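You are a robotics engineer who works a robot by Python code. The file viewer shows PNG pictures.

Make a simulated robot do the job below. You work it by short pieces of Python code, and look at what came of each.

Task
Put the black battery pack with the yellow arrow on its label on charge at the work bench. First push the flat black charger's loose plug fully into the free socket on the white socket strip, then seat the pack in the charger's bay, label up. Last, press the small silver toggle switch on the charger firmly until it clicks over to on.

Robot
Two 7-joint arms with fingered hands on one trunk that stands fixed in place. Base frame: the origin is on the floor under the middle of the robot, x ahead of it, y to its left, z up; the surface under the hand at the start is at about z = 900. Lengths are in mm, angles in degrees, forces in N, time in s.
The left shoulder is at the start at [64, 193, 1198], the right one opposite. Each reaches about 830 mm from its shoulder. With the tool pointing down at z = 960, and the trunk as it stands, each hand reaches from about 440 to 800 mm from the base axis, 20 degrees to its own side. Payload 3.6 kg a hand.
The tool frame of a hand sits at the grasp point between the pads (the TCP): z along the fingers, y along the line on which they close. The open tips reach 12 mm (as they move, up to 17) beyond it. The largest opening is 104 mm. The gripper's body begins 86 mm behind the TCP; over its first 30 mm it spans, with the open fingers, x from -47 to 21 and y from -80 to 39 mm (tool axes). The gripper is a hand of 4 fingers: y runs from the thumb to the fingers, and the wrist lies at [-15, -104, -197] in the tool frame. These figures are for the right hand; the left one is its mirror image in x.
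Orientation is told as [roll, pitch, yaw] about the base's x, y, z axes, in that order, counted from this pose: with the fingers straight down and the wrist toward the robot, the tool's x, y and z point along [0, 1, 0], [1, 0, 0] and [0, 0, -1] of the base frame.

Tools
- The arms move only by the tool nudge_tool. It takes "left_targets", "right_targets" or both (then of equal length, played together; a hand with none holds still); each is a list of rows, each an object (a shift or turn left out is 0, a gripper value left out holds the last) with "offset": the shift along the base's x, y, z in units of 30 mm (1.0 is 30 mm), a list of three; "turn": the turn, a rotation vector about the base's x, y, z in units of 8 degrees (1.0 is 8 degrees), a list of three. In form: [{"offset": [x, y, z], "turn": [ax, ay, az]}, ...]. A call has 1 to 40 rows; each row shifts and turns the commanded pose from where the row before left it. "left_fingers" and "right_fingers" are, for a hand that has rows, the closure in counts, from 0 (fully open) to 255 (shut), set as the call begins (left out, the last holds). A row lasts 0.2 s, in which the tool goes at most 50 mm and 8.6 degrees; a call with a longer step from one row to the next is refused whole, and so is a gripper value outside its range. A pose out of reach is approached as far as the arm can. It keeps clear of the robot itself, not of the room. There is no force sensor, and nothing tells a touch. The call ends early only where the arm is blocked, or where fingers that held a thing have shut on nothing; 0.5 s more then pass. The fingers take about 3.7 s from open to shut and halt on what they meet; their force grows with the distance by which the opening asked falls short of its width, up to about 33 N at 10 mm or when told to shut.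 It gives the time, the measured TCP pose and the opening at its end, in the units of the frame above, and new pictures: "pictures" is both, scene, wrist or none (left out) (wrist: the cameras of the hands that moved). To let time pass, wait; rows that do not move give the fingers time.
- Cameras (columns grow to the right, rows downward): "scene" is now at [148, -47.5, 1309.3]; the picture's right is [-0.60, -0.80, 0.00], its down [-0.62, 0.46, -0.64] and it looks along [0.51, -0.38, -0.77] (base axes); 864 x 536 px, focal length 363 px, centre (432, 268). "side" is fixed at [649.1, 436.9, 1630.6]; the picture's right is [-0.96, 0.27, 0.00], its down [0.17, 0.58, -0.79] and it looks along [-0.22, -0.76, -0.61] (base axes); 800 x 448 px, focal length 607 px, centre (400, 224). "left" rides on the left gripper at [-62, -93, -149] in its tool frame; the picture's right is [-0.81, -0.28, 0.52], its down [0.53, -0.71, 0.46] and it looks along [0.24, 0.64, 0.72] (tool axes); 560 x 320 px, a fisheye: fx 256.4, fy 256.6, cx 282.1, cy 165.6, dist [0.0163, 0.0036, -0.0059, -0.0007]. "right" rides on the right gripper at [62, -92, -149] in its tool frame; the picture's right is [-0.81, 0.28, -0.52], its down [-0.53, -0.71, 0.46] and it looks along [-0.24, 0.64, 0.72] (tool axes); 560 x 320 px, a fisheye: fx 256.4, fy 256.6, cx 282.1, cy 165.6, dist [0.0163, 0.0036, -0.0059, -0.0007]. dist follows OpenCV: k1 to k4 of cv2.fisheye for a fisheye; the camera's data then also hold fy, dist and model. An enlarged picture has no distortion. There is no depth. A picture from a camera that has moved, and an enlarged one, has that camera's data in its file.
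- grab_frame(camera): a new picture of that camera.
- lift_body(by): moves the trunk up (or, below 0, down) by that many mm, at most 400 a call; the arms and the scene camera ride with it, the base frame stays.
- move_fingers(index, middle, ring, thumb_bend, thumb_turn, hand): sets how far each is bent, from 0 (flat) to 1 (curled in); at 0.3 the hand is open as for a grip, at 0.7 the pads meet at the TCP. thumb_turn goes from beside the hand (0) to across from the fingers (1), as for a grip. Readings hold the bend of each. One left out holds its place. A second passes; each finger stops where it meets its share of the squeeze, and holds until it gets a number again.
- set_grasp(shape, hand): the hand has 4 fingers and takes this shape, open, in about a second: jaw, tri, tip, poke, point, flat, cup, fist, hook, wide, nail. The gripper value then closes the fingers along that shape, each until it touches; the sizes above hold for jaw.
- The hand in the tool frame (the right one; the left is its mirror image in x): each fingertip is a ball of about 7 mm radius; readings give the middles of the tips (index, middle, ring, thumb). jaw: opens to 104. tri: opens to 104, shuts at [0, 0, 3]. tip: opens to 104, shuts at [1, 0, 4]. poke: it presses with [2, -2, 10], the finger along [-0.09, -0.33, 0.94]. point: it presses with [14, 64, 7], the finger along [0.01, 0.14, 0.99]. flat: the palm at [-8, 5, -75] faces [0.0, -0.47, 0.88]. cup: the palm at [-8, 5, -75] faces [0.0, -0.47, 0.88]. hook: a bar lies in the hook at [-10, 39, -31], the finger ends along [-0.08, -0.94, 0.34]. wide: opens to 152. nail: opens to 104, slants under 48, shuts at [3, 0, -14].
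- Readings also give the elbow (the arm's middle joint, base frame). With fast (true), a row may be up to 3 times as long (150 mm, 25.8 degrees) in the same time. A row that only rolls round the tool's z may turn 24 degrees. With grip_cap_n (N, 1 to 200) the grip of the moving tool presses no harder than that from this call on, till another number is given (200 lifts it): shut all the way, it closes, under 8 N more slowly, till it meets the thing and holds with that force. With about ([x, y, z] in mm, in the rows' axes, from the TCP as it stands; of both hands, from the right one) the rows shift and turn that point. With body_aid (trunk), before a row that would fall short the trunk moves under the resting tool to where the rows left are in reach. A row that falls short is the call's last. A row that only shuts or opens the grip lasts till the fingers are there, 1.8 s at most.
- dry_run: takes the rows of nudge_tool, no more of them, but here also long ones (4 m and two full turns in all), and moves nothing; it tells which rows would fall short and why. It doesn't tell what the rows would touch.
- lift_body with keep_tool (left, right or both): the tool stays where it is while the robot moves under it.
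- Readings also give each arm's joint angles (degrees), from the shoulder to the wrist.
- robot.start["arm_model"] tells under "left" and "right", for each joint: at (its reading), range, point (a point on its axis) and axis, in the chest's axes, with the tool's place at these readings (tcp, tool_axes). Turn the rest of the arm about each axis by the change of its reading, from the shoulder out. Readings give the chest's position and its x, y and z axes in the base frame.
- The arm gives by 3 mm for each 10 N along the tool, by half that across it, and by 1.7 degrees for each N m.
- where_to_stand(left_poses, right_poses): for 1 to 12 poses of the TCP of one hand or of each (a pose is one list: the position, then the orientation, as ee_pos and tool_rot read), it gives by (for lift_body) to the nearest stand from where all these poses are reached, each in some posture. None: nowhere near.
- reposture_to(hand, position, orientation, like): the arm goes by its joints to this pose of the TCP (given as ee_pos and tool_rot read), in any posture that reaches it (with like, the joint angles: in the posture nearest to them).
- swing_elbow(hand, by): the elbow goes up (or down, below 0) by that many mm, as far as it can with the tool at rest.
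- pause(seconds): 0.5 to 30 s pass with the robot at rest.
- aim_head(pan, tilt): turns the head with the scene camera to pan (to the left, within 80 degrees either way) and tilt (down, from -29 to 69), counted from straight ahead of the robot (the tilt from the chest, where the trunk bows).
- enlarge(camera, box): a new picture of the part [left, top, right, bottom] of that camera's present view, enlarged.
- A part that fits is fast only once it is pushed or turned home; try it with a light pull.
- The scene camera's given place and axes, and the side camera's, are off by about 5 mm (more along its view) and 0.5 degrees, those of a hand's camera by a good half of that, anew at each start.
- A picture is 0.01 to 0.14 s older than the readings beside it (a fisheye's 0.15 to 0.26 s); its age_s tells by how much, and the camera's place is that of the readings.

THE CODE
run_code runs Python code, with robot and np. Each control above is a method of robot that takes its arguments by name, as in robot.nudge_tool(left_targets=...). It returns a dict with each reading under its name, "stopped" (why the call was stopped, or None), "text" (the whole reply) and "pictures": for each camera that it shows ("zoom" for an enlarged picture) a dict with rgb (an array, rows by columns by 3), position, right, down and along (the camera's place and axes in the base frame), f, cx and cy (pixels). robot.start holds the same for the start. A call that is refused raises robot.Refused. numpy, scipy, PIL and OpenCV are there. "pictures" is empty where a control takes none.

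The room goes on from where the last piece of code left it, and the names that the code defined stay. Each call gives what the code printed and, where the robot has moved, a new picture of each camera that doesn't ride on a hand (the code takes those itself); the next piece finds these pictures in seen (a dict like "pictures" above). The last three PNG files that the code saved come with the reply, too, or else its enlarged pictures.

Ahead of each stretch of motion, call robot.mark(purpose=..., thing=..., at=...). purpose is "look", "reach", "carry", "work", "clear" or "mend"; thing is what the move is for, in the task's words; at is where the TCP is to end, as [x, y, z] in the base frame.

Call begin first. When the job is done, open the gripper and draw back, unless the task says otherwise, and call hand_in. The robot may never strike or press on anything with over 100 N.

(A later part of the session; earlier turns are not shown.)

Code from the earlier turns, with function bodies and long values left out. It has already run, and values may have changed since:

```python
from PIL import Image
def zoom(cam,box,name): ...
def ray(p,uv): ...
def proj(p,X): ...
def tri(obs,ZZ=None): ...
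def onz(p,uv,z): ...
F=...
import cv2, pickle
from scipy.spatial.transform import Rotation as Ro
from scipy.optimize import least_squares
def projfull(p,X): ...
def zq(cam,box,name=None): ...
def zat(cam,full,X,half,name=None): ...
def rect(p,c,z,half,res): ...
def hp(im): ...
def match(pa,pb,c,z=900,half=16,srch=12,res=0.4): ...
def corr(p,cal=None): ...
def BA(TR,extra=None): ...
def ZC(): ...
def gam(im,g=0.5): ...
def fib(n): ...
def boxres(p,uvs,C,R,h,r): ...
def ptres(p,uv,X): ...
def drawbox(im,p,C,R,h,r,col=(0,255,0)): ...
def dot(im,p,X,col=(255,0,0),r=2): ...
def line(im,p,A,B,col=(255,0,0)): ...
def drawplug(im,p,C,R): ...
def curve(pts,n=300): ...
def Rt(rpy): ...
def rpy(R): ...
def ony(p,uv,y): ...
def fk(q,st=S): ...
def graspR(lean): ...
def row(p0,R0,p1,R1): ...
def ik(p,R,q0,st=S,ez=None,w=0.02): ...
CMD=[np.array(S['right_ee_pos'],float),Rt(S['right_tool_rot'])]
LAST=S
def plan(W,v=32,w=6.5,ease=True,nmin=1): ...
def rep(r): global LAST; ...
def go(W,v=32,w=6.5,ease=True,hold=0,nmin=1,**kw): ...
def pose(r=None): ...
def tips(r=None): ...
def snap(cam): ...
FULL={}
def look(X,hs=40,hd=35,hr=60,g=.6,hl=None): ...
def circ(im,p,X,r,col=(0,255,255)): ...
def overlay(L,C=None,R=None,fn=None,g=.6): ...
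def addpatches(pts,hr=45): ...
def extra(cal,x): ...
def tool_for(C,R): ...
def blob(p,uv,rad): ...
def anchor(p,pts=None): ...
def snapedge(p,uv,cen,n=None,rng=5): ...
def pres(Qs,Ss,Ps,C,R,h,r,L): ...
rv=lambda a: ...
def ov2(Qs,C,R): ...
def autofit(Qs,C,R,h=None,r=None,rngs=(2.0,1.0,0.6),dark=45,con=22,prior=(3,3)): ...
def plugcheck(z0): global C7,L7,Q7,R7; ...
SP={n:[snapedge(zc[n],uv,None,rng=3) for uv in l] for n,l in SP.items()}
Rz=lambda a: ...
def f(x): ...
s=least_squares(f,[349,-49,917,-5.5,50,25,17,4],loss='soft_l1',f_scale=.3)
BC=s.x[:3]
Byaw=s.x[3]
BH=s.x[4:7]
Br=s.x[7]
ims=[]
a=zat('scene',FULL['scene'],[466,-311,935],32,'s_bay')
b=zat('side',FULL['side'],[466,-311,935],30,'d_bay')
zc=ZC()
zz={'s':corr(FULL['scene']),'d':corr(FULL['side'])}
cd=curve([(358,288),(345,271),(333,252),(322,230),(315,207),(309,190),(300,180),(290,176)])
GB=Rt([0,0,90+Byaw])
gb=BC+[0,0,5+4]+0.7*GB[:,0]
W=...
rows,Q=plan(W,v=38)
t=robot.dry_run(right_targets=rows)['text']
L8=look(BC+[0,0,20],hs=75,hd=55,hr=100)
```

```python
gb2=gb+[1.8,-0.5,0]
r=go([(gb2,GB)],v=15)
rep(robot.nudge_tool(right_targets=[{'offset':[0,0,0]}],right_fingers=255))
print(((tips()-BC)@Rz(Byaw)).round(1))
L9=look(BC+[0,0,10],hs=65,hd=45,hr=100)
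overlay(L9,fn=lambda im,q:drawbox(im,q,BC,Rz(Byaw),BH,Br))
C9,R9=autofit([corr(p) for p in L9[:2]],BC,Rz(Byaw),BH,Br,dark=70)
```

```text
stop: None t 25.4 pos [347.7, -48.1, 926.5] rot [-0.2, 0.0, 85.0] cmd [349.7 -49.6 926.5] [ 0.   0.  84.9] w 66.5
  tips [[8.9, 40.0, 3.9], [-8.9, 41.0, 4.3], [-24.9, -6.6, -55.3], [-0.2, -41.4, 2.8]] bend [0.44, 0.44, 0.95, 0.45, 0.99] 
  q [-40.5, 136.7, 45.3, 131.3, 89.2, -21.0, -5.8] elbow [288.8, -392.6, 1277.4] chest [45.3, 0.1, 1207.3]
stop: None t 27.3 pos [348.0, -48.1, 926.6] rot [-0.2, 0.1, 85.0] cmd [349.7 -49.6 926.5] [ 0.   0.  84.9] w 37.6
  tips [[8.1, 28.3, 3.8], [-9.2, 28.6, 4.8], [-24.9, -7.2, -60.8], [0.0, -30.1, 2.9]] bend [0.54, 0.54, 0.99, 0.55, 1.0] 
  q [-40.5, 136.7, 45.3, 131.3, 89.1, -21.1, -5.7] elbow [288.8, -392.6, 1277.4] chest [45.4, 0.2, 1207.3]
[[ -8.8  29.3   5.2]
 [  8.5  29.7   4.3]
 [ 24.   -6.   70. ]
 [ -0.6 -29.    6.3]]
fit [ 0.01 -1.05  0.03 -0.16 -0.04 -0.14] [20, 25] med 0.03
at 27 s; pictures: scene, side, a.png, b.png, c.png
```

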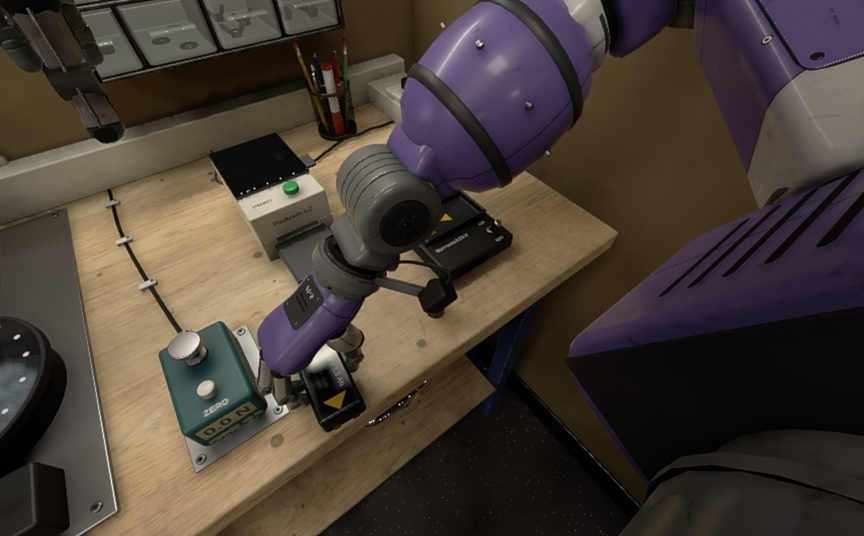

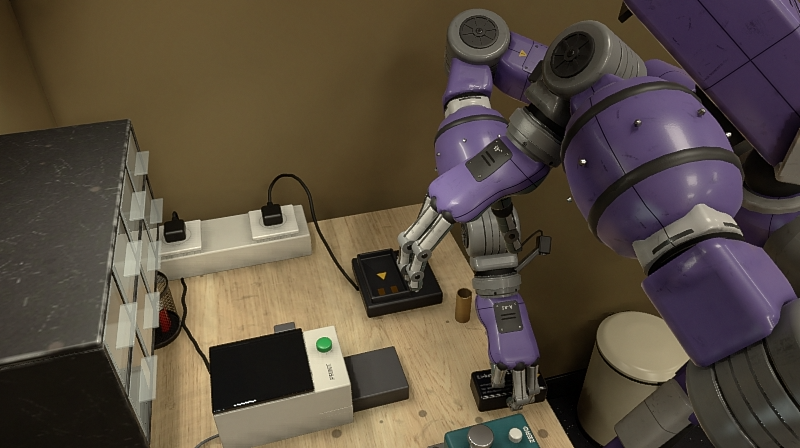

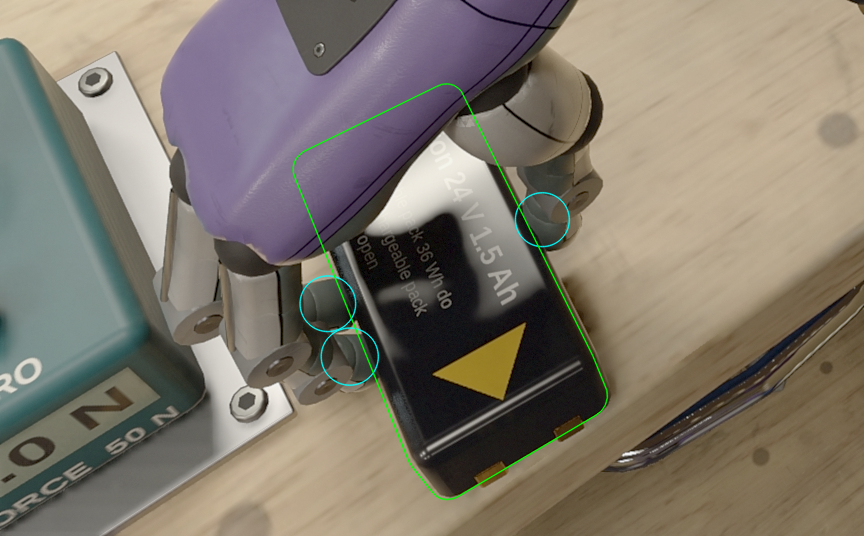

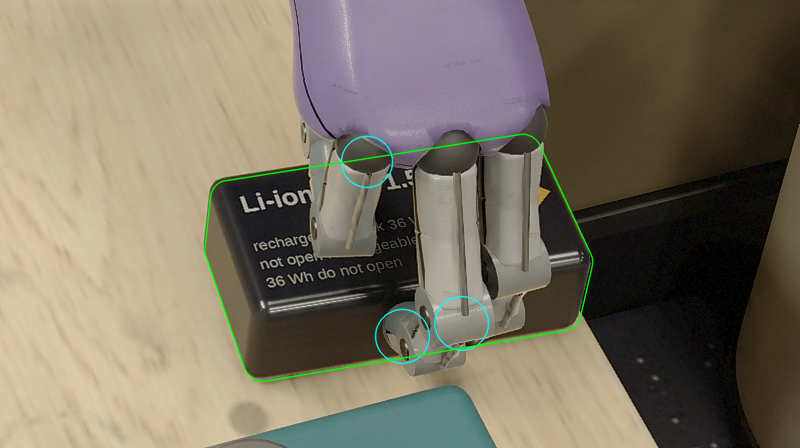

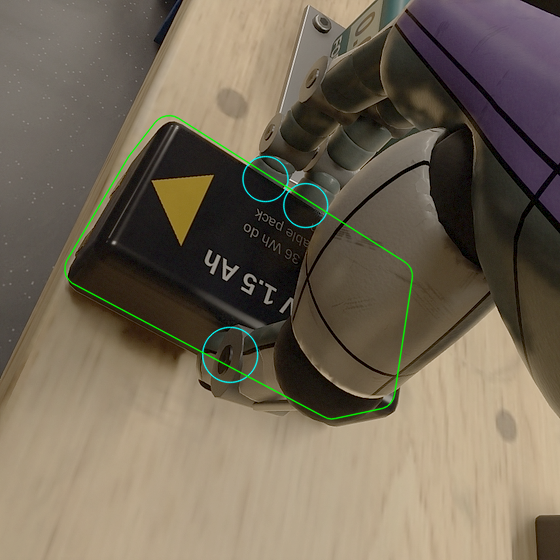

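```python
Rel_R=CMD[1].T@R9;Rel_p=CMD[1].T@(C9-CMD[0])
BAY=np.array([466.0,-310.6,948.3]);RB=Rz(-90)
W=[tool_for(C9+[1,-2,35],R9),tool_for([380,-110,1000],Rz(-28)),tool_for([435,-235,1005],Rz(-68)),tool_for(BAY+[-2,5,42],Rz(-88)),tool_for(BAY+[0,0,17],RB)]
rows,Q=plan(W,v=30);t=robot.dry_run(right_targets=rows)['text'];print(len(rows),t);assert 'every row' in t
robot.mark(purpose='carry',thing="black battery pack",at=tool_for(BAY,RB)[0].round(0).tolist())
r=go(W,v=30)
LA=look(BAY+[0,0,5],hs=42,hd=40,hr=110,hl=45)
QA=[corr(p) for p in LA]
overlay(LA,fn=lambda im,q:drawbox(im,q,BAY+[0,0,17],RB,BH,Br),g=.5)
```

```text
17 every row is in reach
right fingertips at the last pose, as now bent (base frame): [[493.0, -302.0, 971.0], [494.0, -320.0, 971.0], [458.0, -336.0, 1036.0], [436.0, -311.0, 971.0]]
stop: None t 31.1 pos [466.5, -312.3, 973.7] rot [-0.1, -0.2, 0.4] cmd [ 466.7 -311.6  974.3] [ 0.1 -0.2  0.1] w 37.1
  tips [[8.1, 27.3, 4.3], [-9.2, 28.6, 4.8], [-24.7, -4.0, -65.4], [-1.0, -29.6, 2.6]] bend [0.54, 0.54, 1.0, 0.55, 1.0] 
  q [-14.8, 102.4, 29.9, 125.7, 59.5, -50.8, 57.1] elbow [134.6, -493.5, 1244.3] chest [44.8, 0.4, 1205.8]
at 31 s; pictures: scene, side, a.png, b.png, c.png
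```

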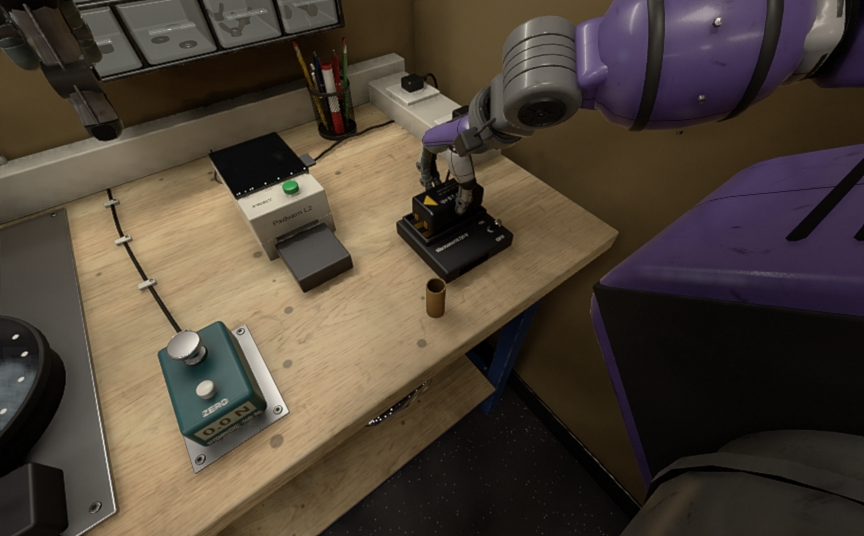

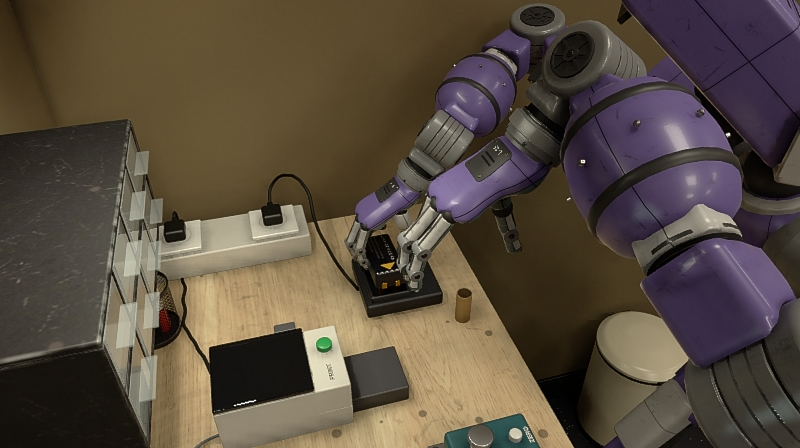

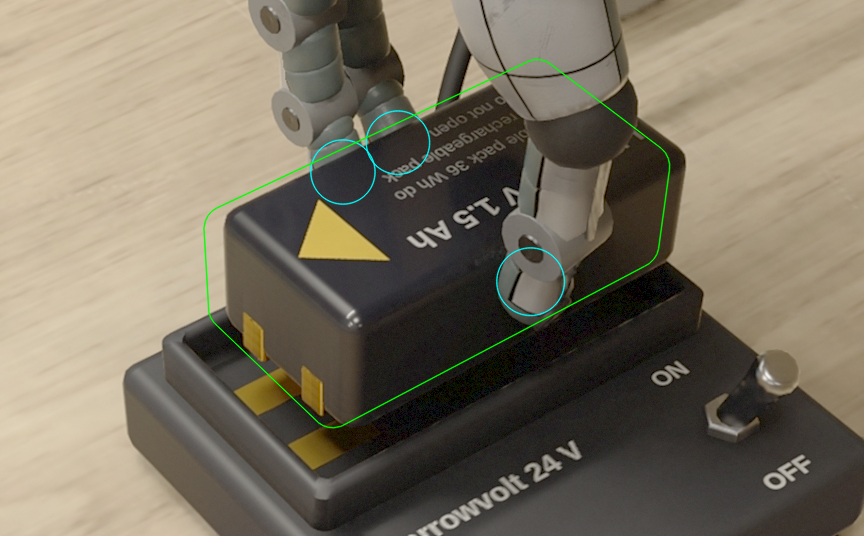

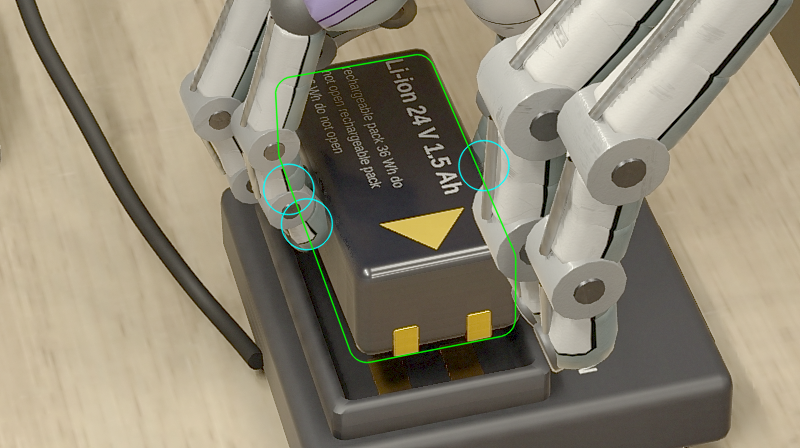

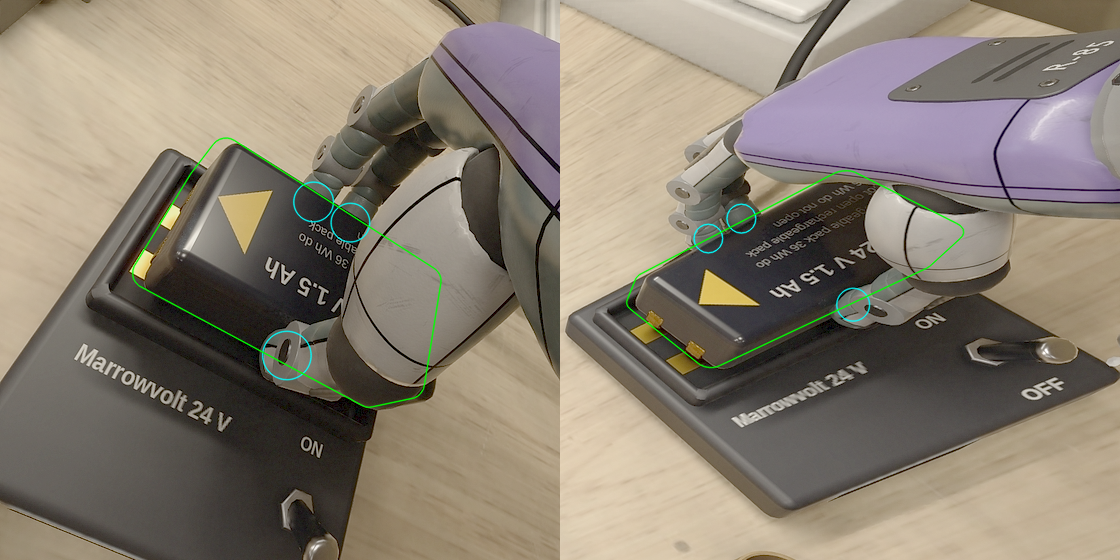

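```python
zc=ZC()
ARW=np.array([Rz(Byaw).T@(tri(F[k],zc)[0]-BC) for k in('pt','pr','pl')]);print(ARW.round(2))
def arrowpix(q,C,R):
    uv=proj(q,C+ARW@R.T);im=q['rgb'].astype(float)
    y=im[...,0]-im[...,2];c=uv.mean(0).astype(int)
    m=(y>y[max(c[1]-25,0):c[1]+25,max(c[0]-25,0):c[0]+25].max()*.45).astype(np.uint8)
    n,lab,st,ce=cv2.connectedComponentsWithStats(m);ok=[i for i in range(1,n) if st[i,4]>300]
    k=min(ok,key=lambda i:np.linalg.norm(ce[i]-uv.mean(0)))
    pts=np.argwhere(lab==k)[:,::-1].astype(np.float32)+.5
    _,t=cv2.minEnclosingTriangle(pts.reshape(-1,1,2));t=t.reshape(3,2);sh=t.mean(0)-uv.mean(0)
    return np.array([t[np.argmin(np.linalg.norm(t-sh-u,axis=1))] for u in uv])
AP=[arrowpix(q,BAY+[0,-5,17],RB) for q in QA];print([a.round(1).tolist() for a in AP])
zz=dict(enumerate(QA))
for j in range(3): print(tri({i:AP[i][j] for i in range(4)},zz),tri({i:AP[i][j] for i in range(2)},zz))
print('contacts',tri({0:(253,338),1:(405.5,341)},zz),tri({0:(312,392),1:(479,326)},zz))
SA=[[(225,245),(226,280),(250,201),(290,181),(465,99),(660,132),(685,175),(679,220)],[(370,56),(400,50),(440,78),(455,112)]]
SA=[[snapedge(q,uv,None,rng=3) for uv in l] for q,l in zip(QA,SA)]
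def f(x):
    C=BAY+x[:3];R=rv(np.radians(x[3:]))@RB
    return np.concatenate([ptres(QA[i],AP[i][j],C+R@ARW[j]) for i in(0,1) for j in range(3)]+[boxres(QA[i],SA[i],C,R,BH,Br) for i in(0,1)])
s=least_squares(f,[0,-5,17,0,0,0],loss='soft_l1',f_scale=.3);print(s.x.round(2),np.abs(s.fun).max())
CA_,RA_=BAY+s.x[:3],rv(np.radians(s.x[3:]))@RB
def bayline(im,q):
    for hx,hy,z in[(27,52,941.3),(32,57,939.5)]:
        c=[np.array([BAY[0]+a*hx,BAY[1]+b*hy,z]) for a,b in[(1,1),(1,-1),(-1,-1),(-1,1)]]
        for i in range(4): line(im,q,c[i],c[i-1])
overlay(LA,fn=lambda im,q:(drawbox(im,q,CA_,RA_,BH,Br),bayline(im,q)),g=.5)
```

```text
[[-45.16  -0.01  16.82]
 [-29.98 -12.61  16.82]
 [-29.82  12.61  17.02]]
[[[298.1000061035156, 257.6000061035156], [390.5, 260.20001220703125], [318.70001220703125, 199.1999969482422]], [[436.70001220703125, 249.8000030517578], [464.5, 207.5], [379.20001220703125, 224.60000610351562]], [[217.8000030517578, 196.5], [244.5, 254.8000030517578], [273.0, 190.3000030517578]], [[138.89999389648438, 304.5], [199.0, 304.5], [146.0, 269.1000061035156]]]
(array([ 464. , -269.1,  982.6]), [0.6, 0.6, 1.6, 0.7]) (array([ 463.6, -269.2,  982.1]), [0.2, 0.2])
(array([ 451.6, -284.7,  982.5]), [0.7, 0.7, 1.4, 0.3]) (array([ 451. , -284.8,  982. ]), [0.2, 0.2])
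(array([ 477. , -284.1,  982.7]), [0.6, 0.6, 1.5, 0.5]) (array([ 476.6, -284.4,  982.1]), [0.2, 0.2])
contacts (array([ 474.5, -264.1,  953.6]), [0.1, 0.1]) (array([ 452.4, -264.5,  953.5]), [0.0, 0.0])
[-1.63 -3.79 16.54  0.48 -0.08  0.96] 0.28491320404583576
at 31 s; pictures: a.png, b.png, c.png
```

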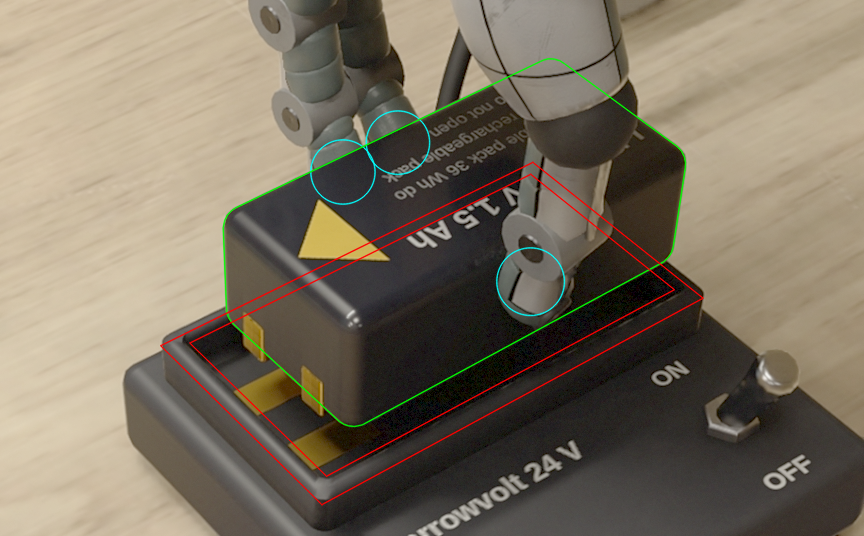

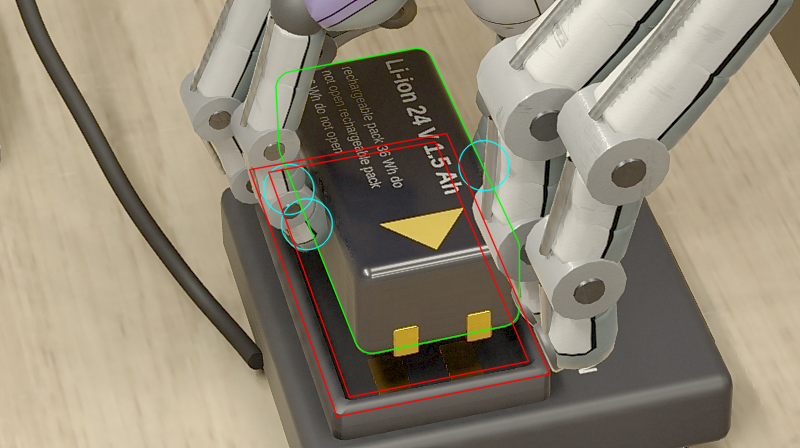

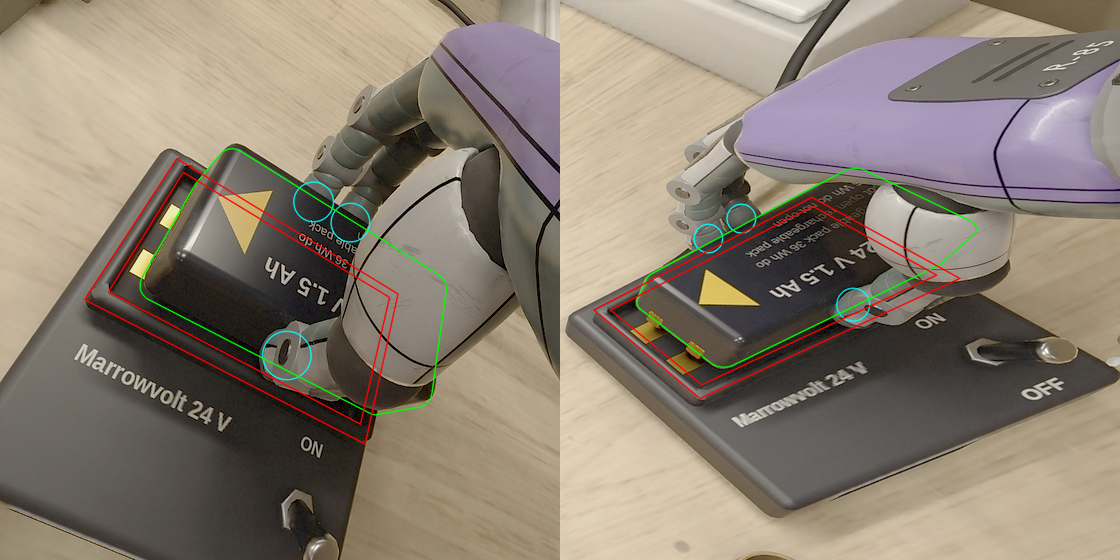

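```python
Rel_R=CMD[1].T@RA_;Rel_p=CMD[1].T@(CA_-CMD[0])
r=go([tool_for(BAY+[0,0,13.5],RB),tool_for(BAY+[0,0,-3],RB)],v=3.2,ease=False)
def packcheck(z=0):
    global LB,QB,CB,RB_
    LB=look(BAY+[0,0,0],hs=42,hd=40,hr=110,hl=45);QB=[corr(p) for p in LB]
    AP=[arrowpix(q,BAY+[0,0,z],RB) for q in QB[:2]]
    A=np.array([tri({i:AP[i][j] for i in range(2)},dict(enumerate(QB)))[0] for j in range(3)]);d=(A-(BAY+ARW@RB.T));print('arrow offs',d.round(1).tolist())
    CB,RB_=autofit(QB[:2],BAY+d.mean(0),RB,BH,Br,rngs=(1.5,.7),dark=60,prior=(.3,1));print(CB-BAY)
    overlay(LB,fn=lambda im,q:drawbox(im,q,BAY,RB,BH,Br),g=.5)
packcheck()
```

```text
stop: None t 32.9 pos [467.5, -308.3, 957.0] rot [-0.4, 0.0, -0.9] cmd [ 468.4 -307.8  954.7] [-0.4 -0.1 -0.8] w 37.1
  tips [[8.1, 27.3, 4.3], [-9.2, 28.6, 4.8], [-24.7, -4.0, -65.4], [-0.5, -30.3, 2.3]] bend [0.54, 0.54, 1.0, 0.55, 1.0] 
  q [-18.8, 105.2, 29.7, 125.4, 55.0, -49.3, 63.6] elbow [150.2, -490.1, 1248.9] chest [44.3, 0.7, 1205.9]
arrow offs [[0.5, 0.4, 0.2], [0.0, 0.4, 0.2], [0.5, 0.1, -0.1]]
fit [-0.93  0.17  0.17  0.35  0.15 -0.76] [17, 13] med 0.06
[-0.59177008  0.48366442  0.25004083]
at 33 s; pictures: scene, side, a.png, b.png, c.png
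```

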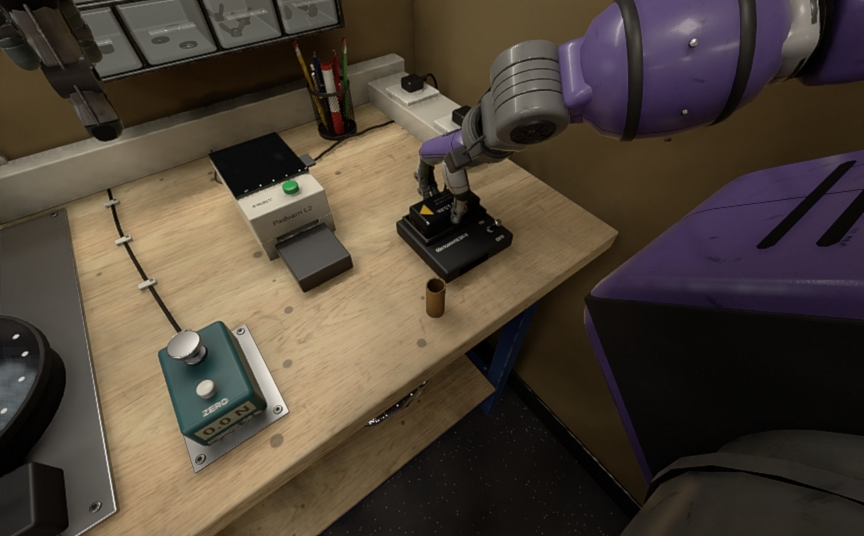

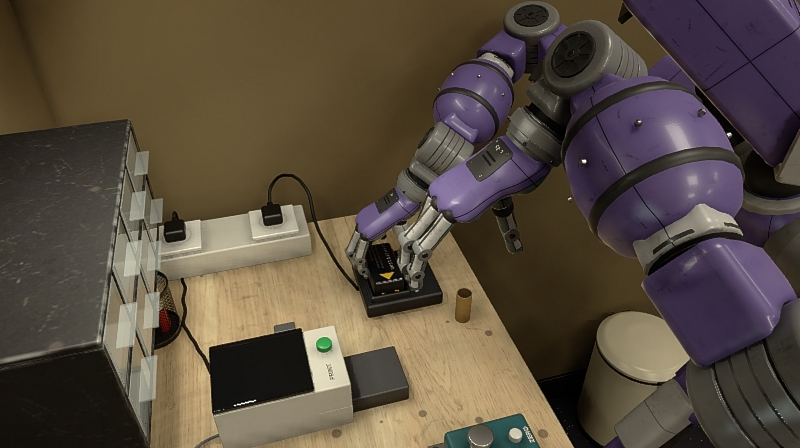

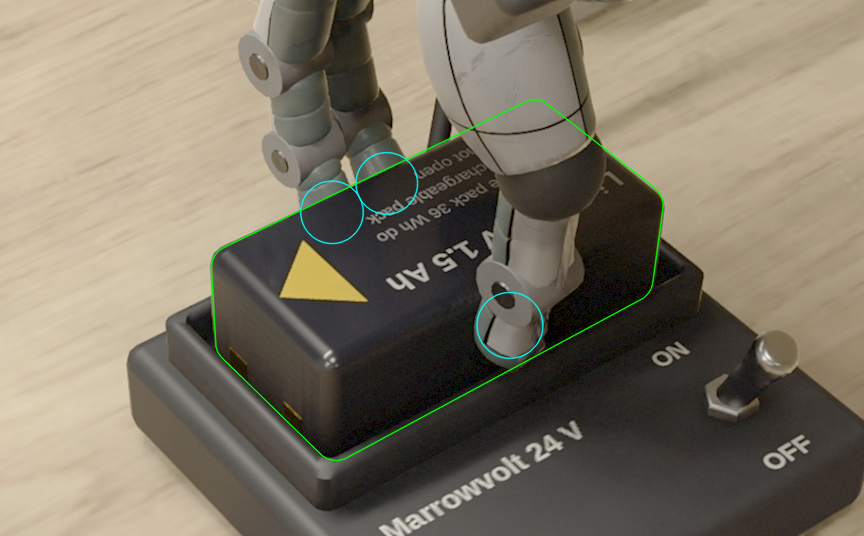

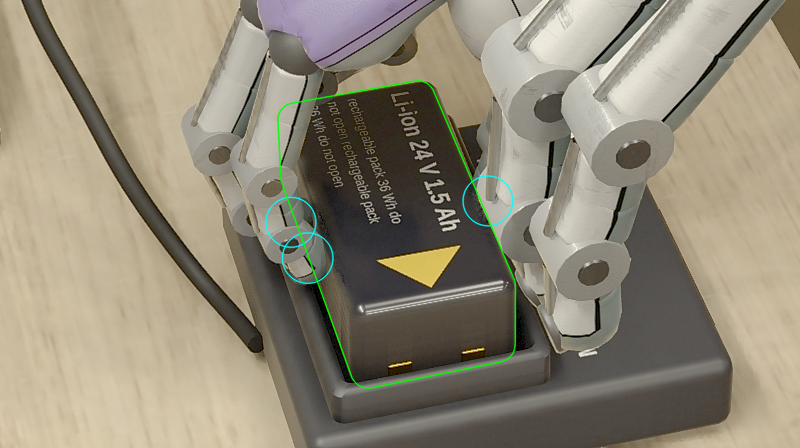

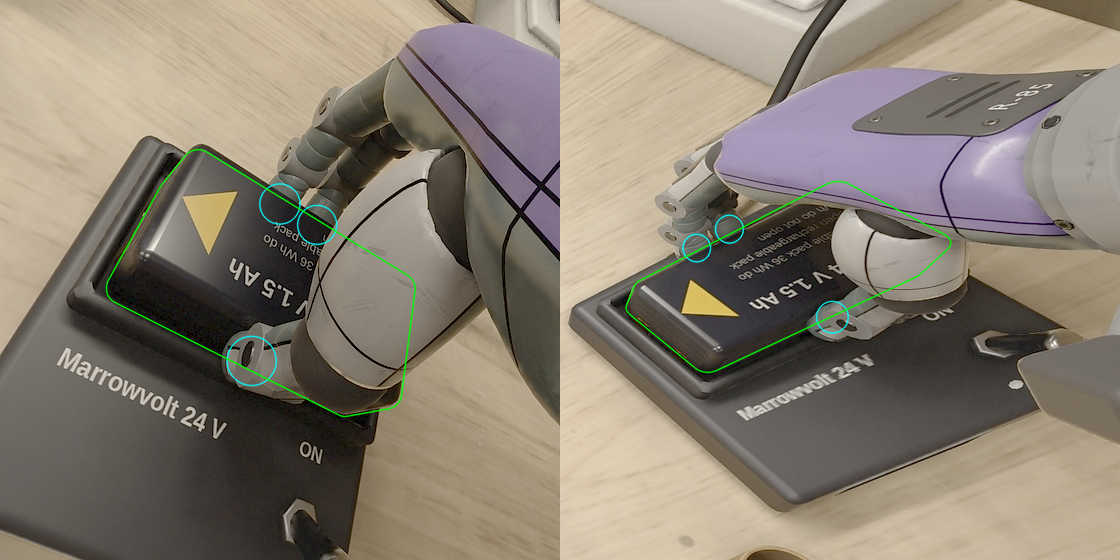

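```python
robot.mark(purpose='work',thing="battery pack home in the bay",at=(CMD[0]+[0,0,2]).round(0).tolist())
r=go([(CMD[0]+[0,0,-5],CMD[1])],v=2.5,ease=False)
packcheck()
SWL=look(np.array([398,-350,945.]),hs=20,hd=0,hr=45,hl=22,g=.5)
```

```text
stop: None t 33.5 pos [467.8, -308.0, 956.5] rot [-0.4, -0.1, -0.9] cmd [ 468.4 -307.8  949.7] [-0.4 -0.1 -0.8] w 37.1
  tips [[8.1, 27.3, 4.3], [-9.2, 28.6, 4.8], [-24.7, -4.0, -65.4], [-0.5, -30.3, 2.3]] bend [0.54, 0.54, 1.0, 0.55, 1.0] 
  q [-19.1, 105.4, 29.7, 125.3, 54.6, -49.0, 63.9] elbow [148.7, -492.1, 1246.5] chest [45.0, -0.3, 1206.2]
arrow offs [[0.7, 0.5, -0.0], [0.0, 0.5, 0.1], [0.6, 0.2, -0.2]]
fit [-0.64 -0.69  0.07  1.54  0.45  0.19] [17, 18] med 0.09
[-0.20536848 -0.27394191  0.02182023]
at 34 s; pictures: scene, side, b.png, a.png, c.png
```

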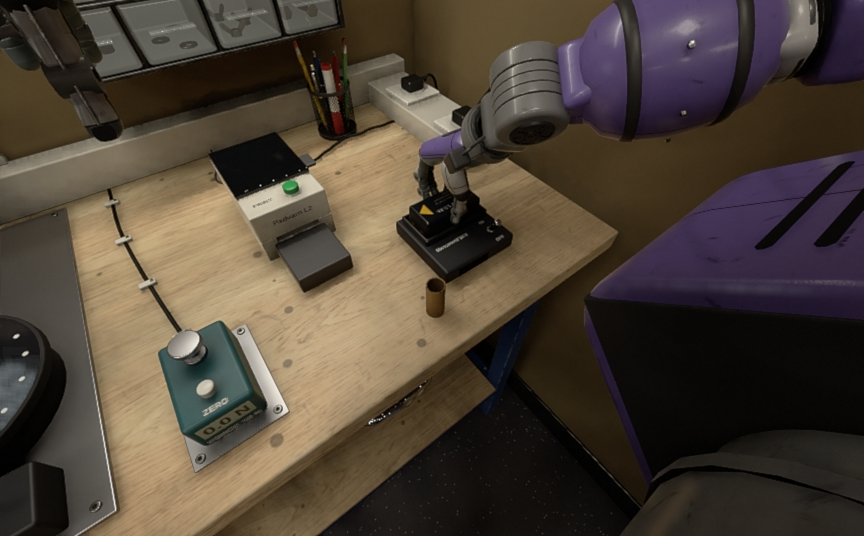

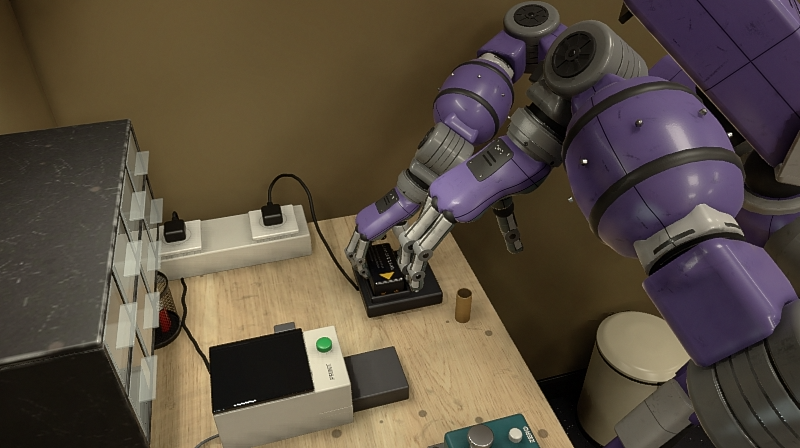

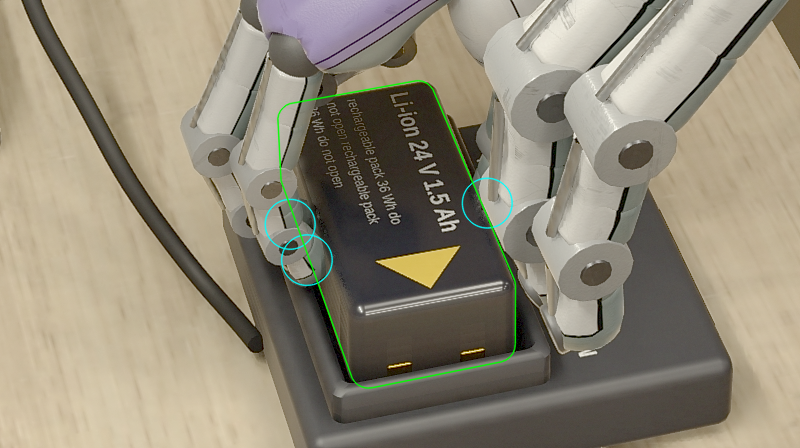

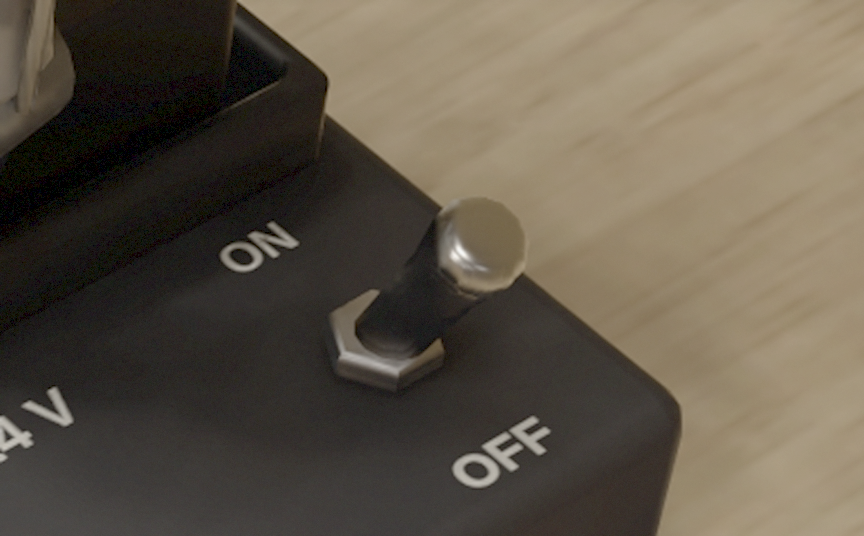

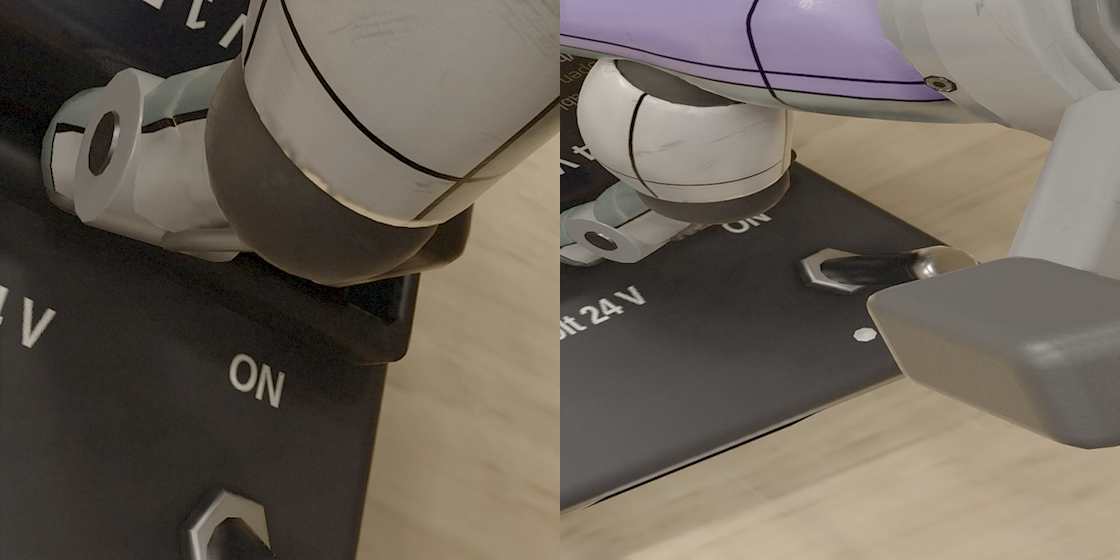

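```python
TH=np.array([-0.2,-41.4,2.8]);OFFS=np.array([-1,-2,0.])
def thumb_at(X,R): return np.array(X,float)-OFFS-R@TH,R
RP=Rt([0,-25,0])
W=[(np.array([467,-308,982.]),Rt([0,-3,-0.5])),thumb_at([392,-326,978],Rt([0,-17,0])),thumb_at([372,-346,964],Rt([0,-24,0])),thumb_at([373,-350.5,952.5],RP)]
rows,Q=plan(W,v=16,w=5);t=robot.dry_run(right_targets=rows)['text'];print(len(rows),t);assert 'every row' in t
q,e=ik(W[-1][0],RP,np.array(LAST['right_joint angles']));print(q.round(0),e,fk(q)[2].round(0)[3:])
for p,R in Q: print((p+R@TH).round(0),(p+R@[0,41,4]).round(0))
```

```text
10 every row is in reach
right fingertips at the last pose, as now bent (base frame): [[436.0, -340.0, 981.0], [436.0, -357.0, 981.0], [378.0, -373.0, 1030.0], [383.0, -348.0, 957.0]]
[-31.  62.  44. 141.  28. -40.  47.] 0.009316392227324393 [[ -34. -477. 1109.]
 [  60. -456. 1101.]
 [ 232. -363. 1107.]
 [ 281. -363. 1081.]]
[ 427. -307.  947.] [ 509. -308.  946.]
[ 427. -307.  953.] [ 509. -308.  953.]
[ 427. -308.  964.] [ 509. -308.  965.]
[ 426. -308.  976.] [ 508. -308.  979.]
[ 421. -310.  979.] [ 503. -310.  988.]
[ 408. -316.  980.] [ 489. -316.  995.]
[ 394. -323.  978.] [ 474. -323. 1000.]
[ 382. -332.  974.] [ 460. -332. 1001.]
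[ 373. -342.  966.] [ 449. -342.  997.]
[ 373. -347.  958.] [ 449. -347.  991.]
[ 374. -348.  952.] [ 449. -348.  986.]
at 34 s; pictures: scene, side
```

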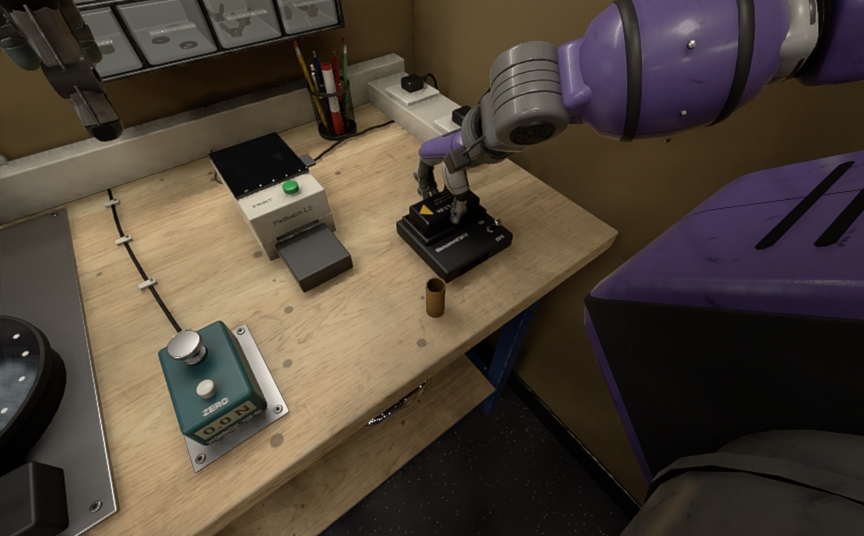

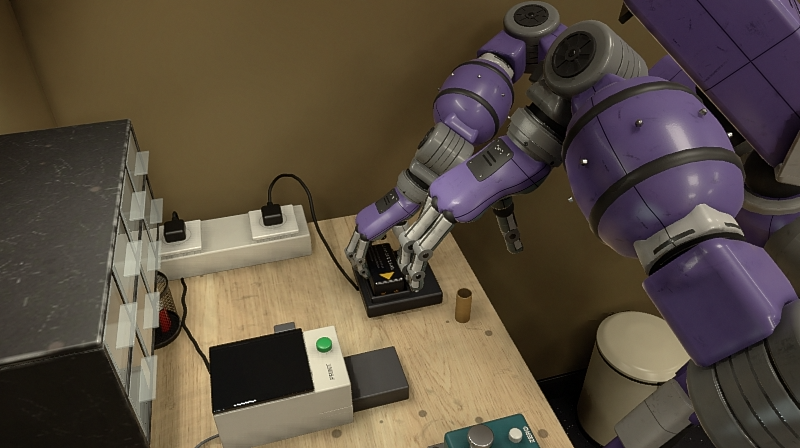

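```python
robot.mark(purpose='clear',thing="battery pack",at=[468,-308,957])
go([(np.array([468.1,-307.9,957.0]),CMD[1])],v=8,ease=False)
rep(robot.nudge_tool(right_targets=[{'offset':[0,0,0]}],right_fingers=90))
assert LAST['right_grip_width']>58
TH=np.array([-0.1,-48.4,2.7]);RP=Rt([0,-20,0])
W=[(np.array([467,-308,984.]),Rt([0,-3,-0.5])),thumb_at([390,-326,979],Rt([0,-14,0])),thumb_at([373,-346,965],Rt([0,-19.5,0])),thumb_at([374,-350.5,952.5],RP)]
rows,Q=plan(W,v=16,w=5);t=robot.dry_run(right_targets=rows)['text'];assert 'every row' in t
robot.mark(purpose='reach',thing="silver toggle switch",at=W[-1][0].round(0).tolist())
go(W,v=16,w=5,right_fingers=55)
print(tips().round(1))
KN=np.array([393.8,-350.5,956.])
LS=look(KN+[-5,0,0],hs=35,hd=35,hr=70,hl=30,g=.5)
overlay(LS,fn=lambda im,q:(circ(im,q,KN,5,(255,0,0)),line(im,q,KN+[-40,0,-3.5],KN+[30,0,-3.5])),g=.5)
```

```text
stop: None t 34.0 pos [467.9, -308.2, 957.3] rot [-0.4, 0.1, -0.9] cmd [ 468.1 -307.9  957. ] [-0.4 -0.1 -0.8] w 37.1
  tips [[8.1, 27.3, 4.3], [-9.2, 28.6, 4.8], [-24.7, -4.0, -65.4], [-0.5, -30.3, 2.3]] bend [0.54, 0.54, 1.0, 0.55, 1.0] 
  q [-18.4, 105.3, 29.6, 125.4, 55.4, -49.4, 63.4] elbow [150.1, -487.5, 1249.6] chest [46.2, -0.0, 1207.1]
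stop: None t 35.4 pos [467.7, -308.2, 957.4] rot [-0.5, 0.0, -0.9] cmd [ 468.1 -307.9  957. ] [-0.4 -0.1 -0.8] w 68.7
  tips [[7.4, 40.7, 4.3], [-9.1, 40.9, 4.4], [-24.7, -7.3, -56.3], [-0.3, -42.2, 2.6]] bend [0.44, 0.44, 0.96, 0.44, 0.99] 
  q [-18.5, 105.2, 29.6, 125.4, 55.2, -49.3, 63.5] elbow [150.1, -487.5, 1249.6] chest [45.7, 0.1, 1207.3]
stop: None t 37.6 pos [419.4, -348.4, 972.1] rot [-0.2, -19.9, 0.0] cmd [ 419.6 -348.4  971.6] [  0. -20.   0.] w 82.0
  tips [[8.8, 47.8, 4.0], [-8.5, 47.8, 3.5], [-24.7, -7.3, -56.3], [0.0, -49.7, 2.6]] bend [0.38, 0.39, 0.95, 0.39, 0.99] 
  q [-17.3, 61.4, 37.5, 139.0, 38.5, -50.8, 37.5] elbow [-11.1, -474.0, 1083.7] chest [46.4, 0.5, 1206.6]
[[ 465.7 -339.6  984.6]
 [ 465.5 -356.9  985.1]
 [ 393.3 -372.9 1022.6]
 [ 373.6 -348.4  952.7]]
at 38 s; pictures: scene, side, a.png, b.png, c.png
```

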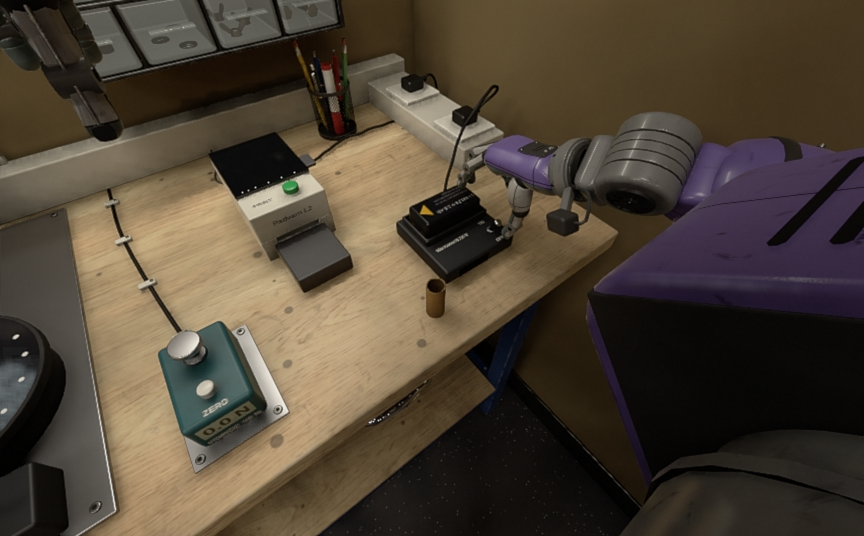

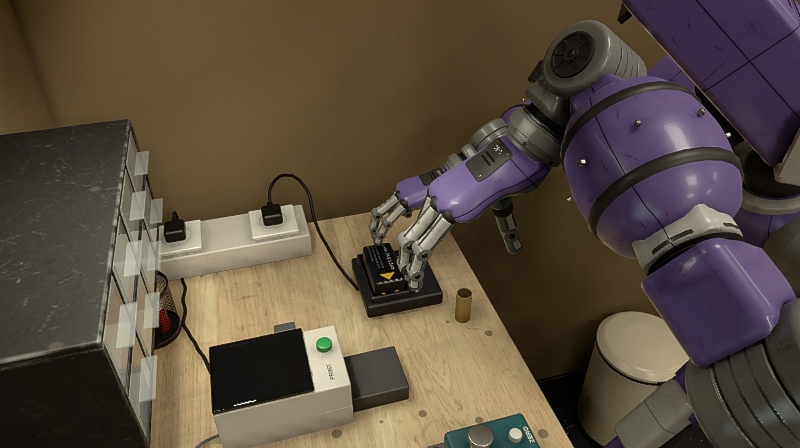

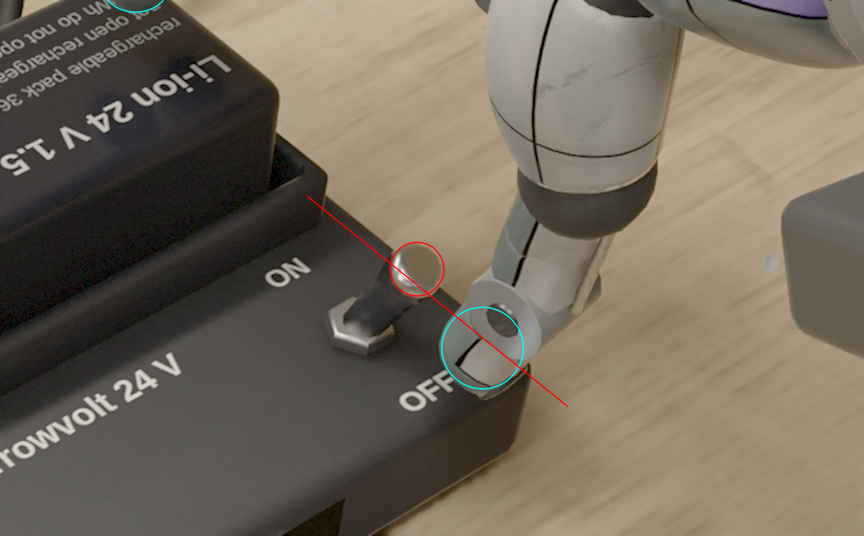

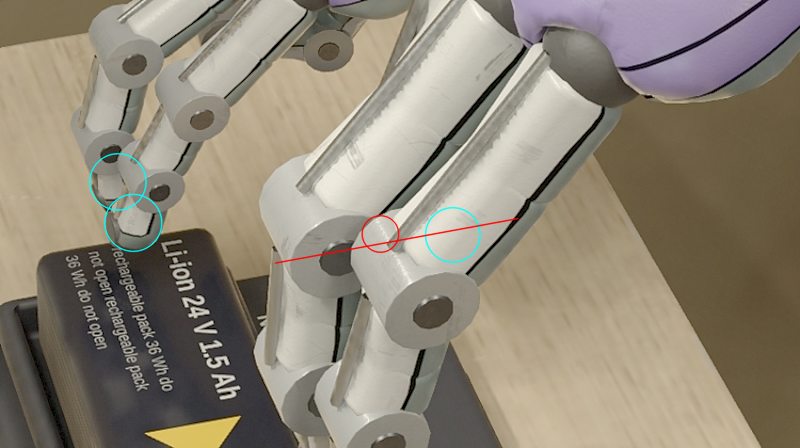

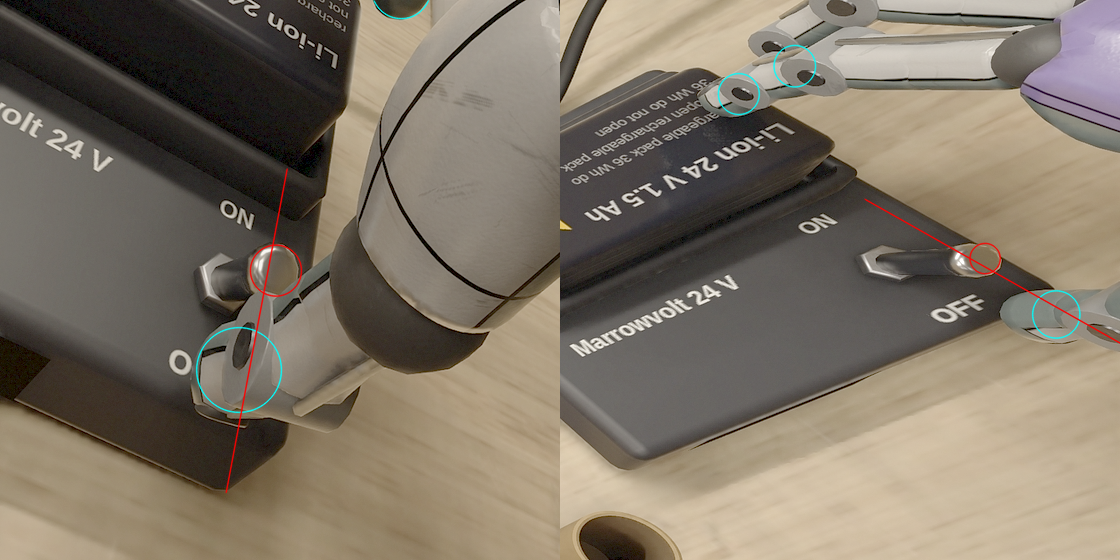

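```python
p0=CMD[0].copy()
W=[(p0+[7,-1.6,0],RP),(p0+[19,-1.6,3],RP),(p0+[30,-1.6,4],RP)]
robot.mark(purpose='work',thing="silver toggle switch",at=W[-1][0].round(0).tolist())
go(W,v=4.5,ease=False)
print(tips().round(1))
KON=np.array([417.4,-350.5,956.])
LS=look(KN+[5,0,0],hs=35,hd=35,hr=70,hl=30,g=.5)
overlay(LS,fn=lambda im,q:(circ(im,q,KON,5,(0,255,0))),g=.5)
```

```text
stop: None t 39.5 pos [447.1, -349.7, 976.2] rot [-0.1, -19.6, 0.1] cmd [ 449.6 -350.   975.6] [  0. -20.   0.] w 84.9
  tips [[8.8, 47.8, 4.0], [-8.8, 48.7, 4.1], [-24.7, -7.3, -56.3], [0.0, -49.7, 2.6]] bend [0.38, 0.39, 0.95, 0.37, 0.98] 
  q [-11.2, 68.3, 31.2, 134.4, 37.9, -49.8, 42.1] elbow [24.7, -487.4, 1103.0] chest [46.4, 0.5, 1206.6]
[[ 493.5 -340.8  988.5]
 [ 494.4 -358.4  988.7]
 [ 421.4 -374.3 1026.8]
 [ 401.2 -349.8  957.1]]
at 39 s; pictures: scene, side, a.png, b.png, c.png
```

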